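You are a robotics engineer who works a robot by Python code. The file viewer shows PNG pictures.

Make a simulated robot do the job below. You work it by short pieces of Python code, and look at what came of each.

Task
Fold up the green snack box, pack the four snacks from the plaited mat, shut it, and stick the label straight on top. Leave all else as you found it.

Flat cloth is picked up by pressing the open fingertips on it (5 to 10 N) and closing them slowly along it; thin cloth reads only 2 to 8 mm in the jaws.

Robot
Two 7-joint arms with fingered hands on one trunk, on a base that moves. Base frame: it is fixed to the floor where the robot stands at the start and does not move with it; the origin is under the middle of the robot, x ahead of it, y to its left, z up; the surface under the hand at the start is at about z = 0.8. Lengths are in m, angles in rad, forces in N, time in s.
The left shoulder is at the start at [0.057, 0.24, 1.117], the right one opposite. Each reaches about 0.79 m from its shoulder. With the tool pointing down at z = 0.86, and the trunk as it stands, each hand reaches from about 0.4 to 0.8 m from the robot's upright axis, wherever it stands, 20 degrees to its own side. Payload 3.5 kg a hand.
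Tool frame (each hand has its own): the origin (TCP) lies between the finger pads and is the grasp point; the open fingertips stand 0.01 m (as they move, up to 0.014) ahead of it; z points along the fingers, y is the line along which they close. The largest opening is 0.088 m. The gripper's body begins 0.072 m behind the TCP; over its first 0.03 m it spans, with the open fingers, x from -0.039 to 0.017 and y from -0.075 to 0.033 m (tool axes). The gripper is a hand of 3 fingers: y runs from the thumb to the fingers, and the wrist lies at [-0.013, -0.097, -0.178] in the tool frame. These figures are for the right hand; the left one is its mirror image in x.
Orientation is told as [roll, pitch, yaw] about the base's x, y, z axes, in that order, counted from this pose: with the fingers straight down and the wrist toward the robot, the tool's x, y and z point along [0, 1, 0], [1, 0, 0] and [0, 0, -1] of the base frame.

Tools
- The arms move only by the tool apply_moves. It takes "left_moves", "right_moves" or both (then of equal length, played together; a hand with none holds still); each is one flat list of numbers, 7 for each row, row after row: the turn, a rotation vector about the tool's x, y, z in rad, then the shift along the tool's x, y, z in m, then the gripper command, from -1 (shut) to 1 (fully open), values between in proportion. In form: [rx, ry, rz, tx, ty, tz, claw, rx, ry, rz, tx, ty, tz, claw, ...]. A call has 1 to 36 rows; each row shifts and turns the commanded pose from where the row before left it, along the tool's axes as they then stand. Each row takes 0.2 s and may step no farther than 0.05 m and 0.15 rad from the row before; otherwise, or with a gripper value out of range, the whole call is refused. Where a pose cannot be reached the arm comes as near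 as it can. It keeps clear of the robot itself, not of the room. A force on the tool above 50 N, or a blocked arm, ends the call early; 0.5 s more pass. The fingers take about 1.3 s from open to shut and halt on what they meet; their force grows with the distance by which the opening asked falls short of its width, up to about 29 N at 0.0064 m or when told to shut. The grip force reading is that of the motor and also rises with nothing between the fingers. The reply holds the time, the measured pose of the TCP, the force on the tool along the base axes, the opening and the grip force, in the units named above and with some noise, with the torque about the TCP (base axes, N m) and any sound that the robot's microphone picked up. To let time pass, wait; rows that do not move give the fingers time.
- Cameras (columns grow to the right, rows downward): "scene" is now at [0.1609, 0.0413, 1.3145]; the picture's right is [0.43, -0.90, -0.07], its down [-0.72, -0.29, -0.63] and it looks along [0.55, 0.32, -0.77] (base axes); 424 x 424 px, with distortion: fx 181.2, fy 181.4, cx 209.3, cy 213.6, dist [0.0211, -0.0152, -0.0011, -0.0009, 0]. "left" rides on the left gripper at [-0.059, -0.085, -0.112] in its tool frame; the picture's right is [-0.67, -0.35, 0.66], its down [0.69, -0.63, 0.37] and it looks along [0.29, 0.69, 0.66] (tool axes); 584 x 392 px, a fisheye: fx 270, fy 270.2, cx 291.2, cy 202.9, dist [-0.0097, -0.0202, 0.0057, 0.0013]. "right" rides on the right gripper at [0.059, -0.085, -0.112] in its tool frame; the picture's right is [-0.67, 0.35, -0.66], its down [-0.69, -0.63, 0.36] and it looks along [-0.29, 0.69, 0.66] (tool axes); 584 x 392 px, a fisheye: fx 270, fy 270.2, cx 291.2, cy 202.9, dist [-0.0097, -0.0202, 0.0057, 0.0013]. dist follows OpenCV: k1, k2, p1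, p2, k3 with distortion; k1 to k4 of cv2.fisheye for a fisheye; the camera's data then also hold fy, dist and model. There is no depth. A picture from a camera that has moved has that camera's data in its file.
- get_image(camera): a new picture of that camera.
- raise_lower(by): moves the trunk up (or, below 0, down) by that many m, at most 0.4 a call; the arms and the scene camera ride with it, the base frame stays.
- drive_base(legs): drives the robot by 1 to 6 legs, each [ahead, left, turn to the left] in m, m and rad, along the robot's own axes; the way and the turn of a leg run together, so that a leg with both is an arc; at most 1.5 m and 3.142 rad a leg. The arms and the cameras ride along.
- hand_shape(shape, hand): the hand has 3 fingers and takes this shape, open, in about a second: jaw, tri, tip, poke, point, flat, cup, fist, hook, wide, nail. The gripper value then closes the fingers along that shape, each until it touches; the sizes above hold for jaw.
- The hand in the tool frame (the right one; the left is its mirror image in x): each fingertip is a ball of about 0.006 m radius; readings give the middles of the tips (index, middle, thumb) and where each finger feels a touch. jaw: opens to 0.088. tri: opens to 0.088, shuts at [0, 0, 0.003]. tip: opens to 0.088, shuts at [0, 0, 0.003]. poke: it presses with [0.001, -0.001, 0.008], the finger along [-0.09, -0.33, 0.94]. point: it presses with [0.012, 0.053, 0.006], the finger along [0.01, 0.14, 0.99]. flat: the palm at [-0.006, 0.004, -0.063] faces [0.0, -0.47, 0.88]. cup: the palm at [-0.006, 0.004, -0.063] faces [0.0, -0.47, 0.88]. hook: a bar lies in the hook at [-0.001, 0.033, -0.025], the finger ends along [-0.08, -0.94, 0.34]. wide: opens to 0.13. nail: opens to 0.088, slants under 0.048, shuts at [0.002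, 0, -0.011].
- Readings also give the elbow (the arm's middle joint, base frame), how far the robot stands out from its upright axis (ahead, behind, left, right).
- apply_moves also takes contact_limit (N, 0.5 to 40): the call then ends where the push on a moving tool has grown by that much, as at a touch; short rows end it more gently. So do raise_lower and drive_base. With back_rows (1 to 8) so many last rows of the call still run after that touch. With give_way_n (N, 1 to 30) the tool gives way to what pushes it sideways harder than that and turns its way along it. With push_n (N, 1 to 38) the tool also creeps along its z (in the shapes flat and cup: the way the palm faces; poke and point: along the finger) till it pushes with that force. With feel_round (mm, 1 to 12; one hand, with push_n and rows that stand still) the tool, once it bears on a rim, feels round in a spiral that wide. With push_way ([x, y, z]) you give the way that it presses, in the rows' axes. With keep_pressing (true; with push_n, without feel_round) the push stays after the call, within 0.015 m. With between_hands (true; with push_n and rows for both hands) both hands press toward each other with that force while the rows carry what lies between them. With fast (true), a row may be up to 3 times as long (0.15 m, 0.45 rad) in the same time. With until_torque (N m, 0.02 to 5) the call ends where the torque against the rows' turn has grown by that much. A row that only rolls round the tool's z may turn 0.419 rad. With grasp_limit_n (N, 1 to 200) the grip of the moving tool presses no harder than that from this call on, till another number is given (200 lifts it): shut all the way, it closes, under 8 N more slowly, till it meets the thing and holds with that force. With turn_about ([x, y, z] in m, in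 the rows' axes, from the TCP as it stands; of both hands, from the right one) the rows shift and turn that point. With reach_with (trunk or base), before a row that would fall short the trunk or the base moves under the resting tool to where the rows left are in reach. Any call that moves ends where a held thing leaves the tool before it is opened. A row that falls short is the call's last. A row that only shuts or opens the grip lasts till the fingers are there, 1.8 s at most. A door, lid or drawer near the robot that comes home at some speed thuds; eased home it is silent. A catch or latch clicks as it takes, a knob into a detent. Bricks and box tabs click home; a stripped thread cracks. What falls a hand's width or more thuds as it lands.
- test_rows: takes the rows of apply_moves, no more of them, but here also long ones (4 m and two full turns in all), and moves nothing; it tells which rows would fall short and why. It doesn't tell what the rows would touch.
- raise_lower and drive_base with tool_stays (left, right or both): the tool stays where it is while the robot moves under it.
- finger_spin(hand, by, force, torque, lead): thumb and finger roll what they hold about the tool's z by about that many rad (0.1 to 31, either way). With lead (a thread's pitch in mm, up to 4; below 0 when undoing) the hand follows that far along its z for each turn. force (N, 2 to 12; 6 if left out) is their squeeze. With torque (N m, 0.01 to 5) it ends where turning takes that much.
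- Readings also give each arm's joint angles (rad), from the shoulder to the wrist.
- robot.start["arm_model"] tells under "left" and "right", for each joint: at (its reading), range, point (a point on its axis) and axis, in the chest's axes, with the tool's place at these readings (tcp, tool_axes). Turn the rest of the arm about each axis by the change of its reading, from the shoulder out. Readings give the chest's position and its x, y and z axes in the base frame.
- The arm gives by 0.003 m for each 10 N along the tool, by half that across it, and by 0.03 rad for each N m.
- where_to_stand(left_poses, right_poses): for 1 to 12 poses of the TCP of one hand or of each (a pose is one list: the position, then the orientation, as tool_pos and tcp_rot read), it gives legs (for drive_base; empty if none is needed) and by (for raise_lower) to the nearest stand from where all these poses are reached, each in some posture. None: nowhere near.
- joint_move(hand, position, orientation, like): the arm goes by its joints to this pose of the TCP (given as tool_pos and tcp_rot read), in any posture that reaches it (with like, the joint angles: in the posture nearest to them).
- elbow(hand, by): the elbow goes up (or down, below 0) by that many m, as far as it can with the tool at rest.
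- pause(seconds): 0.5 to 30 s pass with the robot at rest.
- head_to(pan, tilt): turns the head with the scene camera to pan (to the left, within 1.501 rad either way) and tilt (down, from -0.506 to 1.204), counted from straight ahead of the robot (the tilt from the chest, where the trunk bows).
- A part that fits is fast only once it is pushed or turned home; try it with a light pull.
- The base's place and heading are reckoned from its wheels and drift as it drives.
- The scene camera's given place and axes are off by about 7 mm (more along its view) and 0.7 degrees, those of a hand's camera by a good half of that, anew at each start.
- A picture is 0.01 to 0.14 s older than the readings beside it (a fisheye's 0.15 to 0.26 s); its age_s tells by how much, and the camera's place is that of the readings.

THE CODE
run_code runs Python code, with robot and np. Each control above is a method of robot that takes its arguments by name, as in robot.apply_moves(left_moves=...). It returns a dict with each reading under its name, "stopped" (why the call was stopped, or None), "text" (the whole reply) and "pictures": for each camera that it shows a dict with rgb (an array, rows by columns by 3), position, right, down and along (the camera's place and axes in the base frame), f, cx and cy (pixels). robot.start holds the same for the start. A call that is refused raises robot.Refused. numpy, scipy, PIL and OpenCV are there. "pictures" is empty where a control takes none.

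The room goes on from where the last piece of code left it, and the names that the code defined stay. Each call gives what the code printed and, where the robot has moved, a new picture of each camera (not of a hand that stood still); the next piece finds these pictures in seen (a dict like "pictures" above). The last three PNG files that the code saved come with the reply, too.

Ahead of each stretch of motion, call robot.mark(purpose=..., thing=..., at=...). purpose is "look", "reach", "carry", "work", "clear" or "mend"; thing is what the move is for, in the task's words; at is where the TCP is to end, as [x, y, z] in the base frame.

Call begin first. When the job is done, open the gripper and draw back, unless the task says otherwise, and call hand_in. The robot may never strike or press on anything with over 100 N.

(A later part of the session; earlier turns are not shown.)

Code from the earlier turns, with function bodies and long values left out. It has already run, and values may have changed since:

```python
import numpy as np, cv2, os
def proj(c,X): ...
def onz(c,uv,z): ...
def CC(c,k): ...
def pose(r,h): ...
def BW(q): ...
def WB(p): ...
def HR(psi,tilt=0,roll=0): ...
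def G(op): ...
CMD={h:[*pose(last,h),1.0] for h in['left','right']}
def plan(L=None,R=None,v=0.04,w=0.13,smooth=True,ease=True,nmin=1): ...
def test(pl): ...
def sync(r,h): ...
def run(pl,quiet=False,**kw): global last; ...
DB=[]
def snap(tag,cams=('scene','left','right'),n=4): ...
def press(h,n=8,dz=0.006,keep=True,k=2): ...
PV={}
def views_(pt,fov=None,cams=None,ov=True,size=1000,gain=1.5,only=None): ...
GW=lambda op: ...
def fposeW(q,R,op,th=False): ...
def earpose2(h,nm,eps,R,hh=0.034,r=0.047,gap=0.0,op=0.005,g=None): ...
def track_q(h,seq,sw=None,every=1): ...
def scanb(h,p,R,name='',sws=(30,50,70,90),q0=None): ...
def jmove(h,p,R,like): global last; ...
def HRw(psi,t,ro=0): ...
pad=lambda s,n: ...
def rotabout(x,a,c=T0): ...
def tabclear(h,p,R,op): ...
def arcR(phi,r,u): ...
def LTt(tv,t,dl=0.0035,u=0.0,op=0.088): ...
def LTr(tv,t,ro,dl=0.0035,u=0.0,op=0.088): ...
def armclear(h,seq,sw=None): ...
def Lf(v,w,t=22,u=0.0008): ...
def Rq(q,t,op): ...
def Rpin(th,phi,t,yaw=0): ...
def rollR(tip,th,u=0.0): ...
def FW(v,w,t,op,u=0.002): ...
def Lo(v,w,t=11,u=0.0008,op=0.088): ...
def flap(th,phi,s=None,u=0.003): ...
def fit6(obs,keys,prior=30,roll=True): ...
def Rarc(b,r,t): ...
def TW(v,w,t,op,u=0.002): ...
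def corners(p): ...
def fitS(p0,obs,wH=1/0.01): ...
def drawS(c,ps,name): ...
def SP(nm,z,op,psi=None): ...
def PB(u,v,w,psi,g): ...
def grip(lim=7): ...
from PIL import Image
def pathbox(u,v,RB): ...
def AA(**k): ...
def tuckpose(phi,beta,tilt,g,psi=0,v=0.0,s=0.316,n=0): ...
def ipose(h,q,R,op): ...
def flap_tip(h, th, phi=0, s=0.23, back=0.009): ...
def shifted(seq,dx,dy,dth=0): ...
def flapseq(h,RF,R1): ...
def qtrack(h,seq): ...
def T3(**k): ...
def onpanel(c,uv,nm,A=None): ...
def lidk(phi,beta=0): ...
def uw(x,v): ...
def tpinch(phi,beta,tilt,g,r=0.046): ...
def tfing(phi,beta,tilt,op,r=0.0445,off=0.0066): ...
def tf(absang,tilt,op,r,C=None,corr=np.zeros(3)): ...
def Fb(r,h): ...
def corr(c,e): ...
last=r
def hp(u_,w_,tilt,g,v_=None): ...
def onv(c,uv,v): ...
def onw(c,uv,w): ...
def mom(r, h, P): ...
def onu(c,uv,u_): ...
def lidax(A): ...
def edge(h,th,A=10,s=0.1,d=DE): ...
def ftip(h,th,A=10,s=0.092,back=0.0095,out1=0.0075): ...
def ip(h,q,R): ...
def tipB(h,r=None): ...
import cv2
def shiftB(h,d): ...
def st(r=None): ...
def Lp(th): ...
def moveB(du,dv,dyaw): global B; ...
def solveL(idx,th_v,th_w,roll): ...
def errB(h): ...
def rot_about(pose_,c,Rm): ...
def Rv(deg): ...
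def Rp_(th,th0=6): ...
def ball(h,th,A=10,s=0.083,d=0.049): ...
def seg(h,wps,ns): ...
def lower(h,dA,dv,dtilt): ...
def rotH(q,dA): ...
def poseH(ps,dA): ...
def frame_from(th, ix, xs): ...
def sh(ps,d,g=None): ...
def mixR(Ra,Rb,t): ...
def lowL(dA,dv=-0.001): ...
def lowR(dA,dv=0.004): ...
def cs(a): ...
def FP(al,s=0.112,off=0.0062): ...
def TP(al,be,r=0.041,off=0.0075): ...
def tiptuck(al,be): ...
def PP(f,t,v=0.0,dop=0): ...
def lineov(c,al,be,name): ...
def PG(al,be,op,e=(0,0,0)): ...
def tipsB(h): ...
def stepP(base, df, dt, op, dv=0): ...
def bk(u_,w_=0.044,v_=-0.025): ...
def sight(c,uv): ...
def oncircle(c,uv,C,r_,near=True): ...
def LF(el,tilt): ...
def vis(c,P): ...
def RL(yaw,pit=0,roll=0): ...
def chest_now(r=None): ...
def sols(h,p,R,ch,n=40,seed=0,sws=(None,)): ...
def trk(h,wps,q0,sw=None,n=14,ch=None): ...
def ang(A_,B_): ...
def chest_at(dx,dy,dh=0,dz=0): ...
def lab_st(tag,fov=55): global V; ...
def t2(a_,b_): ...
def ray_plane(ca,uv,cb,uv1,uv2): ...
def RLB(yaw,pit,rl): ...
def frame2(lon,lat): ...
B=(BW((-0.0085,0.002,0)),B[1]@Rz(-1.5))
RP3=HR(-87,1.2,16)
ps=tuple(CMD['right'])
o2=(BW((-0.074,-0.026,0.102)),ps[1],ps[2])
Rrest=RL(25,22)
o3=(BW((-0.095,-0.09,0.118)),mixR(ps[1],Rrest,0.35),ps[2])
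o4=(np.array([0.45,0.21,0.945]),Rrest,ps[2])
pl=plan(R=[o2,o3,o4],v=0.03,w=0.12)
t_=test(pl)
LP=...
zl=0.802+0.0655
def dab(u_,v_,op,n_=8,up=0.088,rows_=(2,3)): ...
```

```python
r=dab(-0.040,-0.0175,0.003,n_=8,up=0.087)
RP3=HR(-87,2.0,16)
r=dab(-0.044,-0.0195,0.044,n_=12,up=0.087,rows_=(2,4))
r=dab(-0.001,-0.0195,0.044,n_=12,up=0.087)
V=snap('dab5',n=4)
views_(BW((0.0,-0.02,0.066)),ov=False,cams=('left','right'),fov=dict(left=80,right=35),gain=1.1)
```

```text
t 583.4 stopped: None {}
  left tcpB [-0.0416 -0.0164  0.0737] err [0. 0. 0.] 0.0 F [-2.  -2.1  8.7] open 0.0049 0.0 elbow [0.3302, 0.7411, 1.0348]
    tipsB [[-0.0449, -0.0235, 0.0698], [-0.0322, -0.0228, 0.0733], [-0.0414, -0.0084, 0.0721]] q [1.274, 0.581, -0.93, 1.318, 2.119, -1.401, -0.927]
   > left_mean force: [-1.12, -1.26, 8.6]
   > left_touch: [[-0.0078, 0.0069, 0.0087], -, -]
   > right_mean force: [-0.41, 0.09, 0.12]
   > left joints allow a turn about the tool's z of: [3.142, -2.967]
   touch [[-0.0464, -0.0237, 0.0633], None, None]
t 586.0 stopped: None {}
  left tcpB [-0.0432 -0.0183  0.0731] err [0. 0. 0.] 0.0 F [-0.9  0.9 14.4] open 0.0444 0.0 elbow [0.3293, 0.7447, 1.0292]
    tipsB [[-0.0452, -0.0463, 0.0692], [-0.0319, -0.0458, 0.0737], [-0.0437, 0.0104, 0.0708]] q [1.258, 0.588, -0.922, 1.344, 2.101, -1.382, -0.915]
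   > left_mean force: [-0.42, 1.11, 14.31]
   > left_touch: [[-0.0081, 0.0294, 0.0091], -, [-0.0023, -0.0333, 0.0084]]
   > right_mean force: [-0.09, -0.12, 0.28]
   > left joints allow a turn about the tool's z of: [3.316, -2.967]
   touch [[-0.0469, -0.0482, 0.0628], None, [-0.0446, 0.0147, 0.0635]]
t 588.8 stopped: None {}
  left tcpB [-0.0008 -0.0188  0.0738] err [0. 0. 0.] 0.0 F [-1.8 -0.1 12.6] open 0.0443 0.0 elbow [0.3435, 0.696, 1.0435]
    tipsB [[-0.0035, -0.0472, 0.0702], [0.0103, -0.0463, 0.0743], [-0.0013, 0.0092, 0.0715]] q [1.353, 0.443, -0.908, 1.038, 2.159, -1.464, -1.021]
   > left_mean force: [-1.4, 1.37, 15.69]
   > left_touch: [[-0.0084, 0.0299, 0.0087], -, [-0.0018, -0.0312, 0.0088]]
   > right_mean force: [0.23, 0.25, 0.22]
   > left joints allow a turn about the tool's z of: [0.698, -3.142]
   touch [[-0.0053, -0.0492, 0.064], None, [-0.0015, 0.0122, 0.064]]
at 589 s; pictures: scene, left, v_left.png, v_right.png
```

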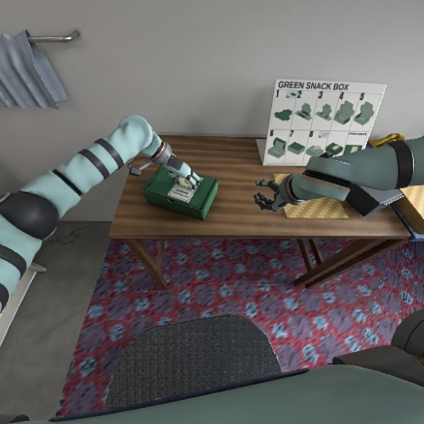

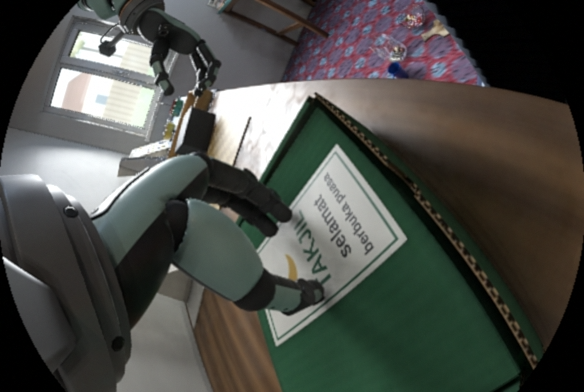

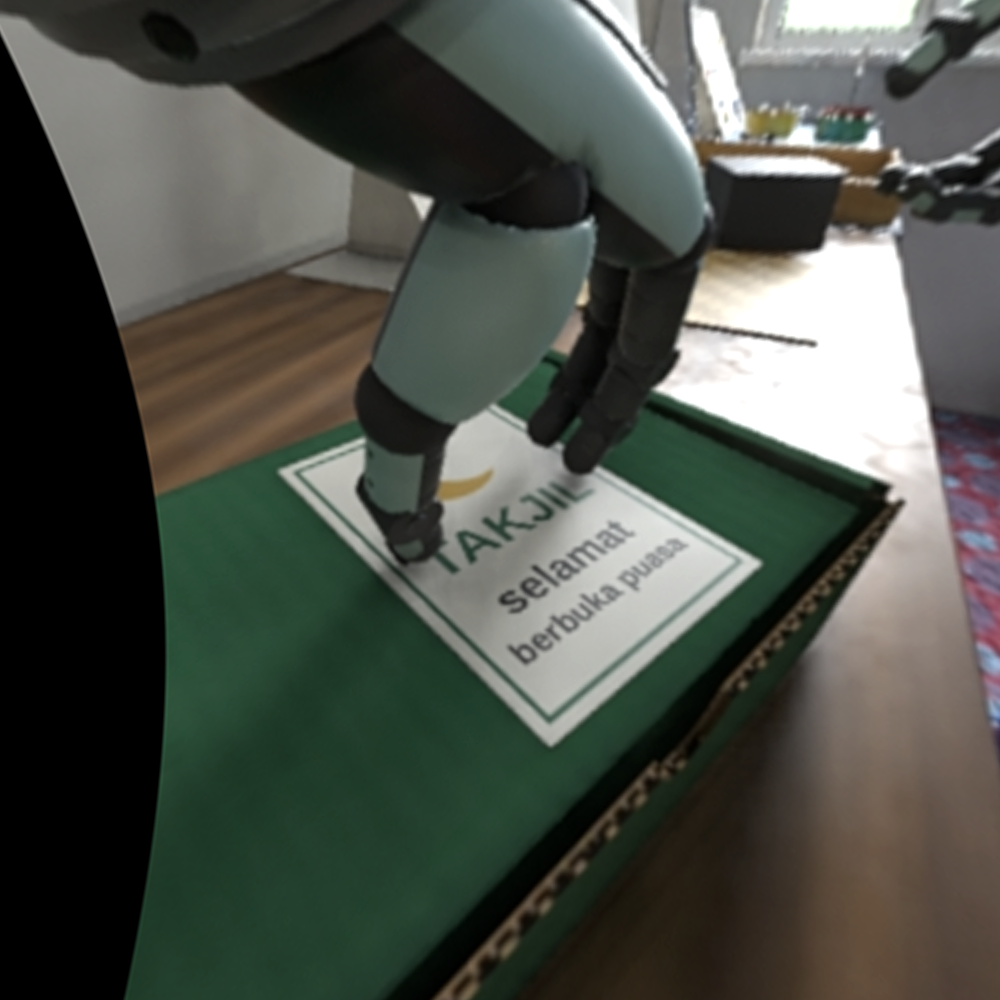

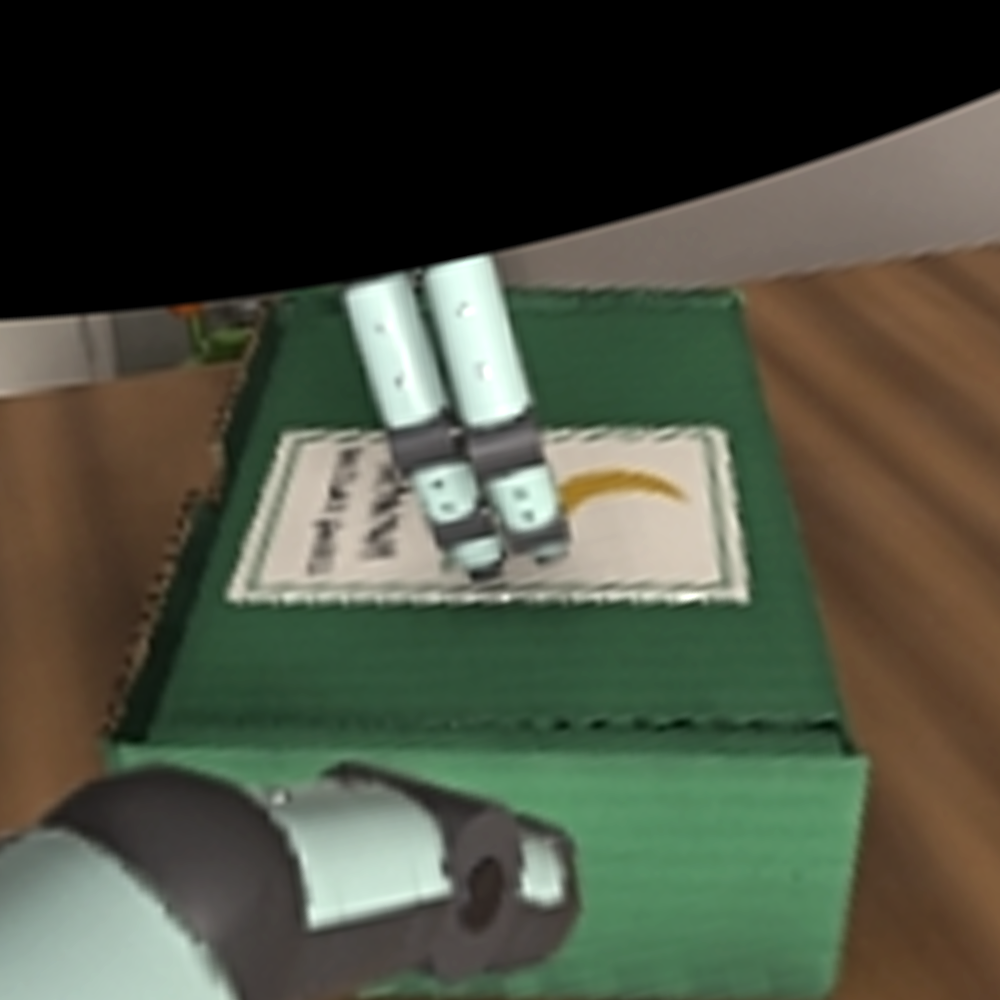

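```python
ps=tuple(CMD['left'])
z1=sh(ps,(0,0.002,0.025))
z2=(BW((-0.01,0.10,0.175)),HR(-70,5,8),1.0)
rr_=(CMD['right'][0]+np.array([-0.01,-0.01,0.015]),CMD['right'][1],GW(0.09))
pl=plan(L=[z1,z2],R=[rr_],v=0.035,w=0.1);t_=test(pl)
if 'short' not in t_['text']:
    robot.mark(purpose='clear',thing='green snack box',at=[float(x) for x in z2[0]])
    r=run(pl)
    V=snap('final',n=8)
    views_(BW((0.0,-0.0,0.06)),ov=False,fov=dict(left=65,right=40,scene=32),gain=1.2)
```

```text
every row is in reach
left fingertips at the last pose, as now bent (base frame): [[0.601, 0.493, 0.97], [0.615, 0.491, 0.972], [0.616, 0.549, 0.966]]
right fingertips at the last pose, as now bent (base frame): [[0.44, 0.194, 0.939], [0.433, 0.207, 0.94], [0.449, 0.205, 0.975]]
t 591.3 stopped: None {}
  left tcpB [-0.008   0.101   0.1683] err [ 2.3 -0.1 -6.7] 0.013 F [-0.1 -1.   0.4] open 0.087 0.0 elbow [0.3481, 0.7381, 1.0984]
    tipsB [[0.0034, 0.0537, 0.1692], [0.0175, 0.0569, 0.1703], [-0.0247, 0.1485, 0.1617]] q [1.473, 0.63, -0.82, 0.887, 2.389, -1.682, -0.798]
  right tcpB [-0.0059 -0.2607  0.1559] err [ 0.5  1.3 -2.1] 0.002 F [0.3 0.1 0. ] open 0.0895 0.1 elbow [0.1894, -0.0628, 1.2526]
    tipsB [[-0.0112, -0.2777, 0.1085], [-0.0233, -0.2678, 0.1077], [0.0063, -0.244, 0.204]] q [2.112, 1.566, -2.14, 2.435, -2.297, 0.852, 0.845]
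   > left joints allow a turn about the tool's z of: [0.349, -3.491]
   > right joints allow a turn about the tool's z of: [4.189, -0.524]
at 591 s; pictures: scene, right, left, v_scene.png, v_left.png, v_right.png
```

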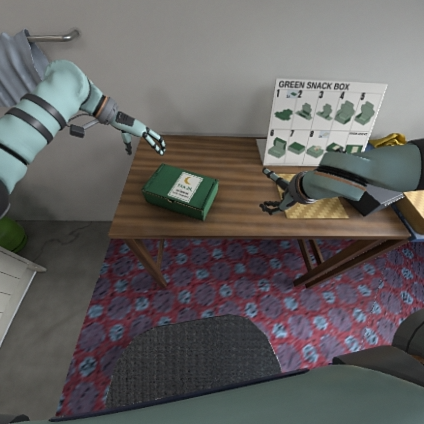

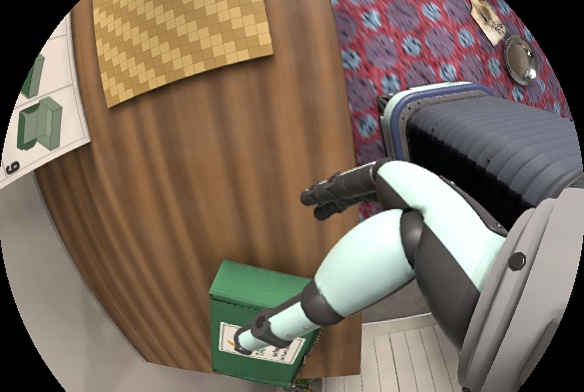

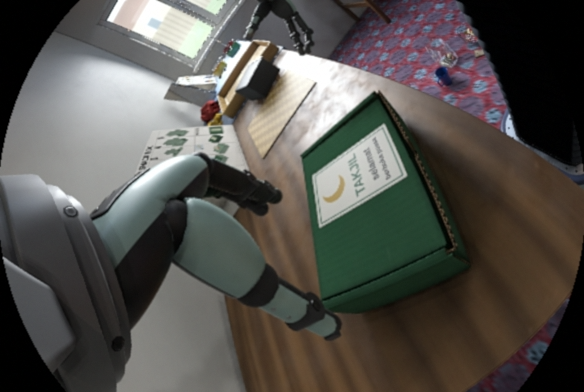

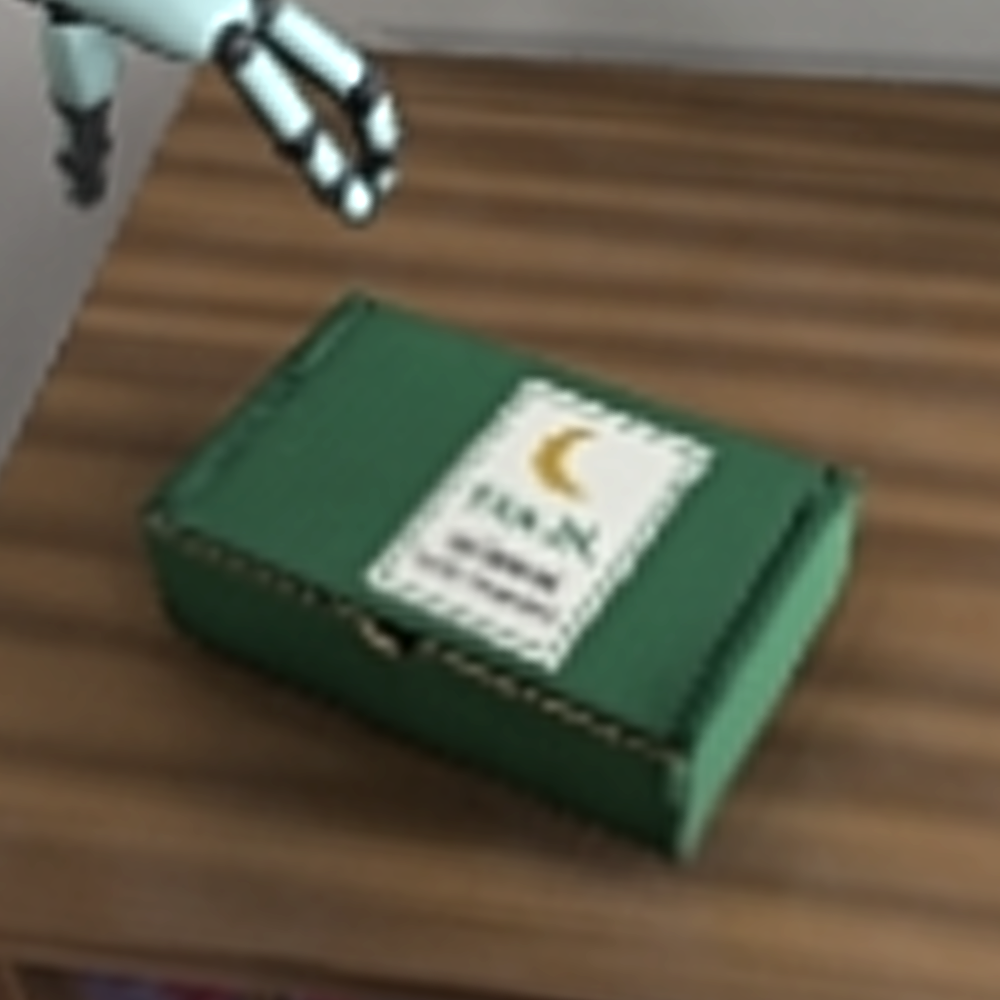

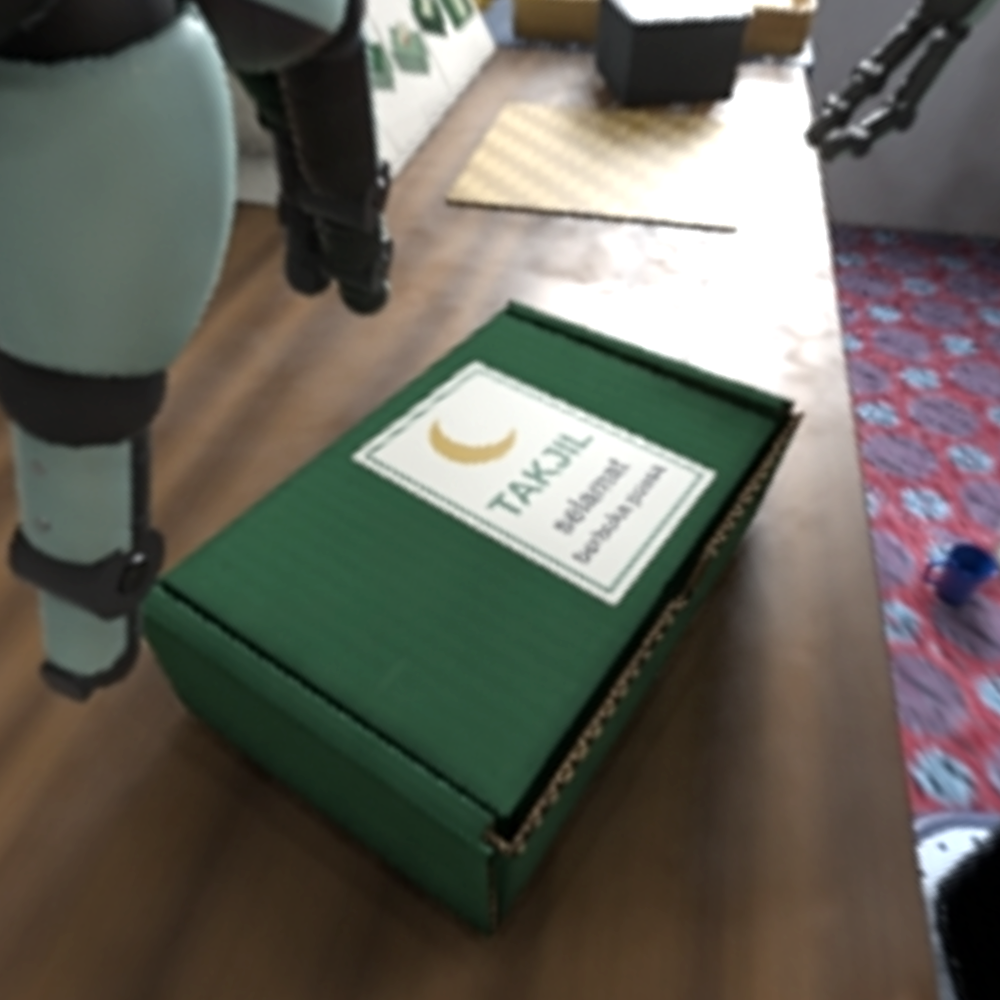

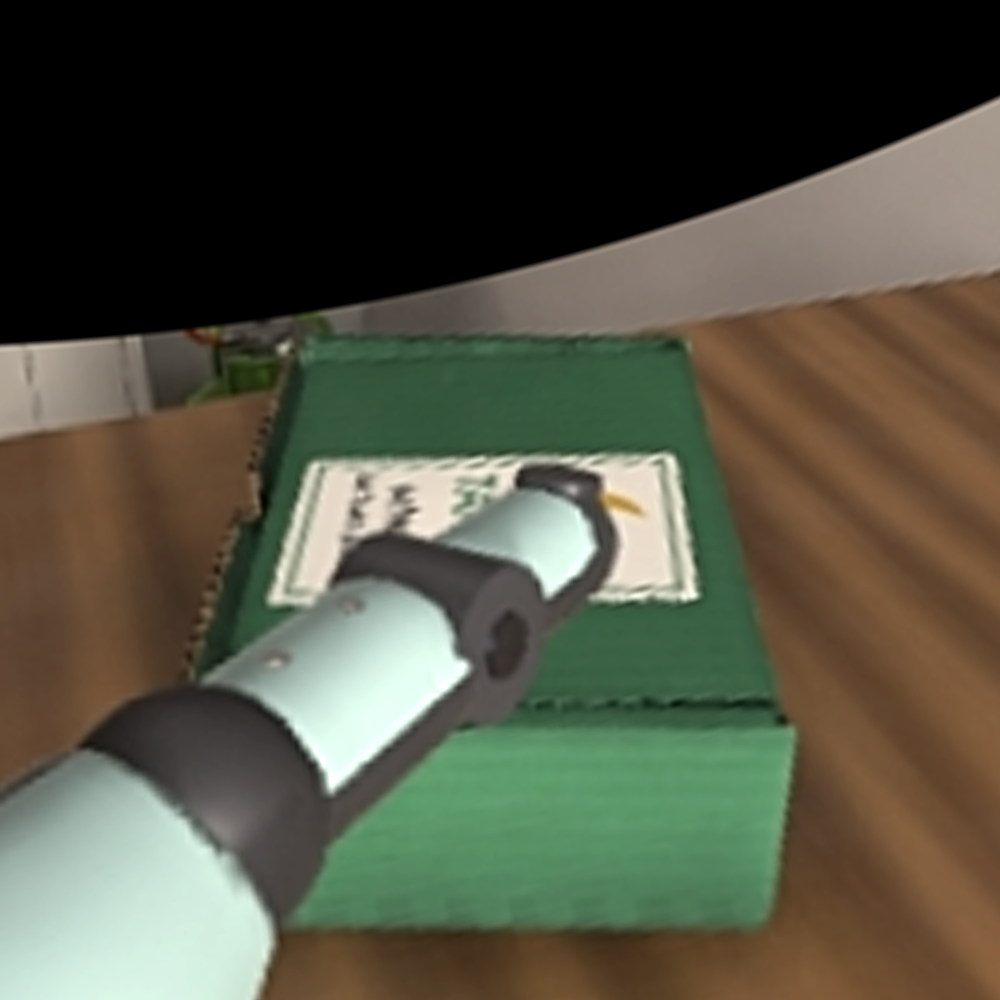

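```python
print('NL',T3(left=(615,606),right=(311,457)),'NR',T3(left=(719,473),right=(268,605)))
print('FL',T3(left=(351,458),right=(676,453)),'FR',T3(left=(475,361),right=(700,603)))
def rect(c,w_,name=None,sc=4000):
    us=np.arange(0.10,-0.10,-1/sc);vs=np.arange(0.135,-0.135,-1/sc)
    U,Vv=np.meshgrid(us,vs,indexing='ij');X=B[0]+np.stack([U,Vv,np.full_like(U,w_)],-1)@B[1].T
    uv=proj(c,X).astype(np.float32);im=cv2.remap(c['rgb'],uv[...,0],uv[...,1],cv2.INTER_CUBIC)
    im=np.clip(im*1.25,0,255).astype(np.uint8)
    if name: Image.fromarray(im).save(name)
    return im
im=rect(V['left'],0.0645,'a.png')
m=(im.min(2)>150).astype(np.uint8);n_,lb,stt,_=cv2.connectedComponentsWithStats(m)
i=lb[400+10,540+76+60] or lb[250,600];ys,xs=np.where(lb==i);rc=cv2.minAreaRect(np.c_[xs,ys].astype(np.float32));print(rc,'centre u,v',0.10-rc[0][1]/4000,0.135-rc[0][0]/4000)
zl=0.802+0.0645
Q=WB(onz(PV['left'],[(165,584),(508,820),(505,312),(782,420)],zl));print(np.round(Q,4))
print('lid left edge',np.degrees(np.arctan2(Q[0,1]-Q[1,1],Q[0,0]-Q[1,0])),'back edge',np.degrees(np.arctan2(-(Q[0,0]-Q[2,0]),Q[0,1]-Q[2,1])),'front',np.degrees(np.arctan2(-(Q[1,0]-Q[3,0]),Q[1,1]-Q[3,1])))
def top(c):
    xs_=np.arange(0.80,0.30,-0.001);ys_=np.arange(0.15,-0.40,-0.001);Xg,Yg=np.meshgrid(xs_,ys_,indexing='ij')
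    uv=proj(c,np.stack([Xg,Yg,np.full_like(Xg,0.8)],-1)).astype(np.float32);return cv2.remap(c['rgb'],uv[...,0],uv[...,1],cv2.INTER_CUBIC)
Image.fromarray(np.hstack([top(CC(robot.start['pictures']['scene'],'scene')),top(CC([d for t,d,l in DB if t=='peel2'][0]['scene'],'scene')),top(V['scene'])])).save('b.png')
```

```text
NL (array([-0.059 ,  0.0212,  0.0629]), array([1.2844, 1.2863])) NR (array([-0.0612, -0.0567,  0.0617]), array([0.9826, 1.3627]))
FL (array([0.0548, 0.0182, 0.0663]), array([0.5825, 0.6952])) FR (array([ 0.0532, -0.0599,  0.0651]), array([1.4369, 2.3558]))
((616.5564575195312, 406.8170166015625), (309.66070556640625, 472.76959228515625), 3.106027364730835) centre u,v -0.001704254150390619 -0.019139114379882805
[[ 0.0653  0.0962  0.0645]
 [-0.0688  0.0976  0.0645]
 [ 0.0658 -0.101   0.0645]
 [-0.07   -0.0966  0.0645]]
lid left edge -0.5840942146674168 back edge 0.1367564736873668 front -0.35884253236854824
at 591 s; pictures: a.png, b.png
```

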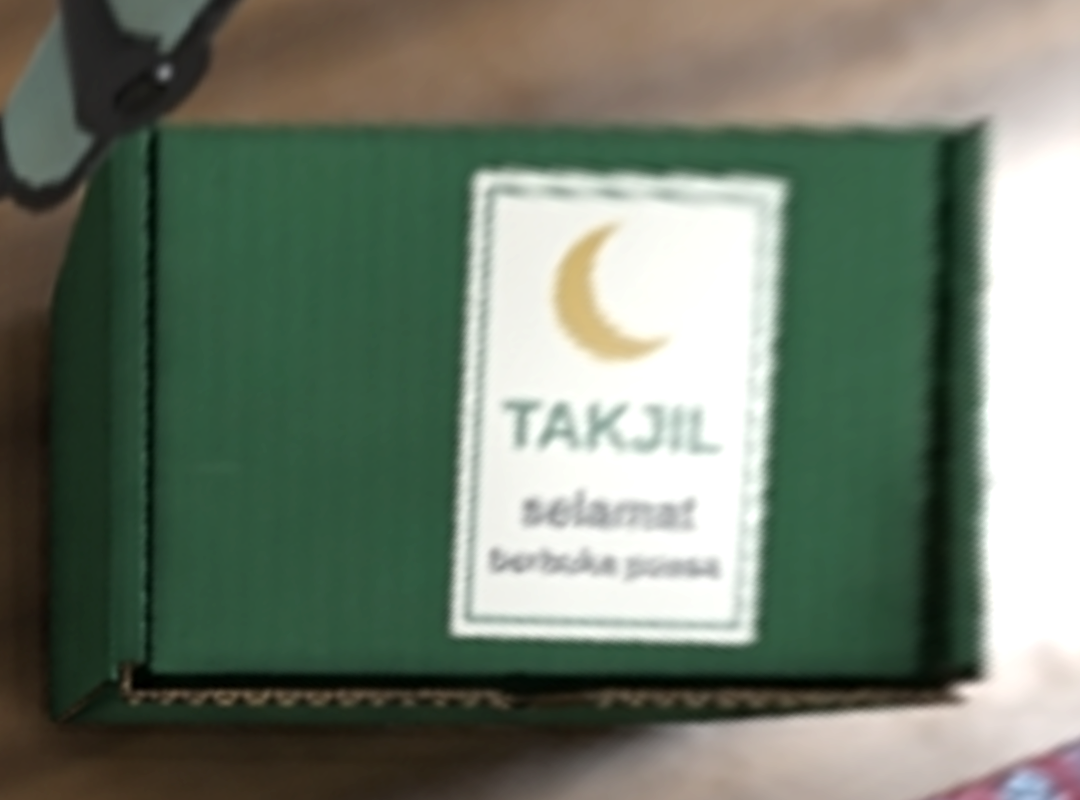

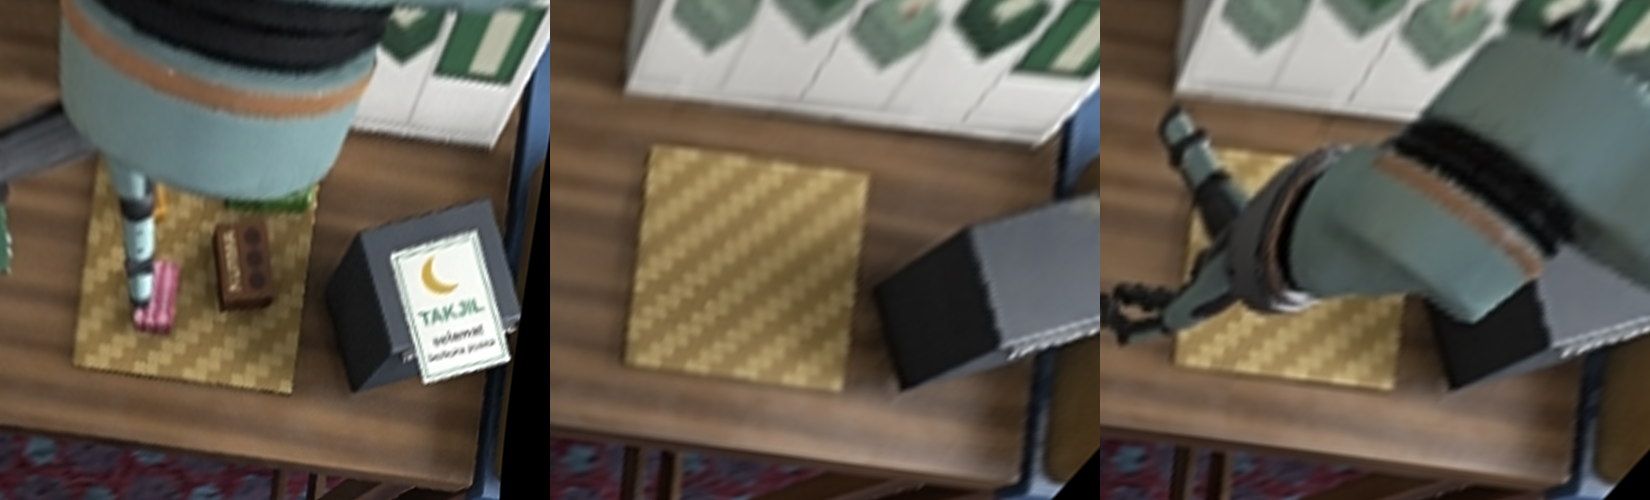

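Request:
hand_in()

```text
Handed in.
```

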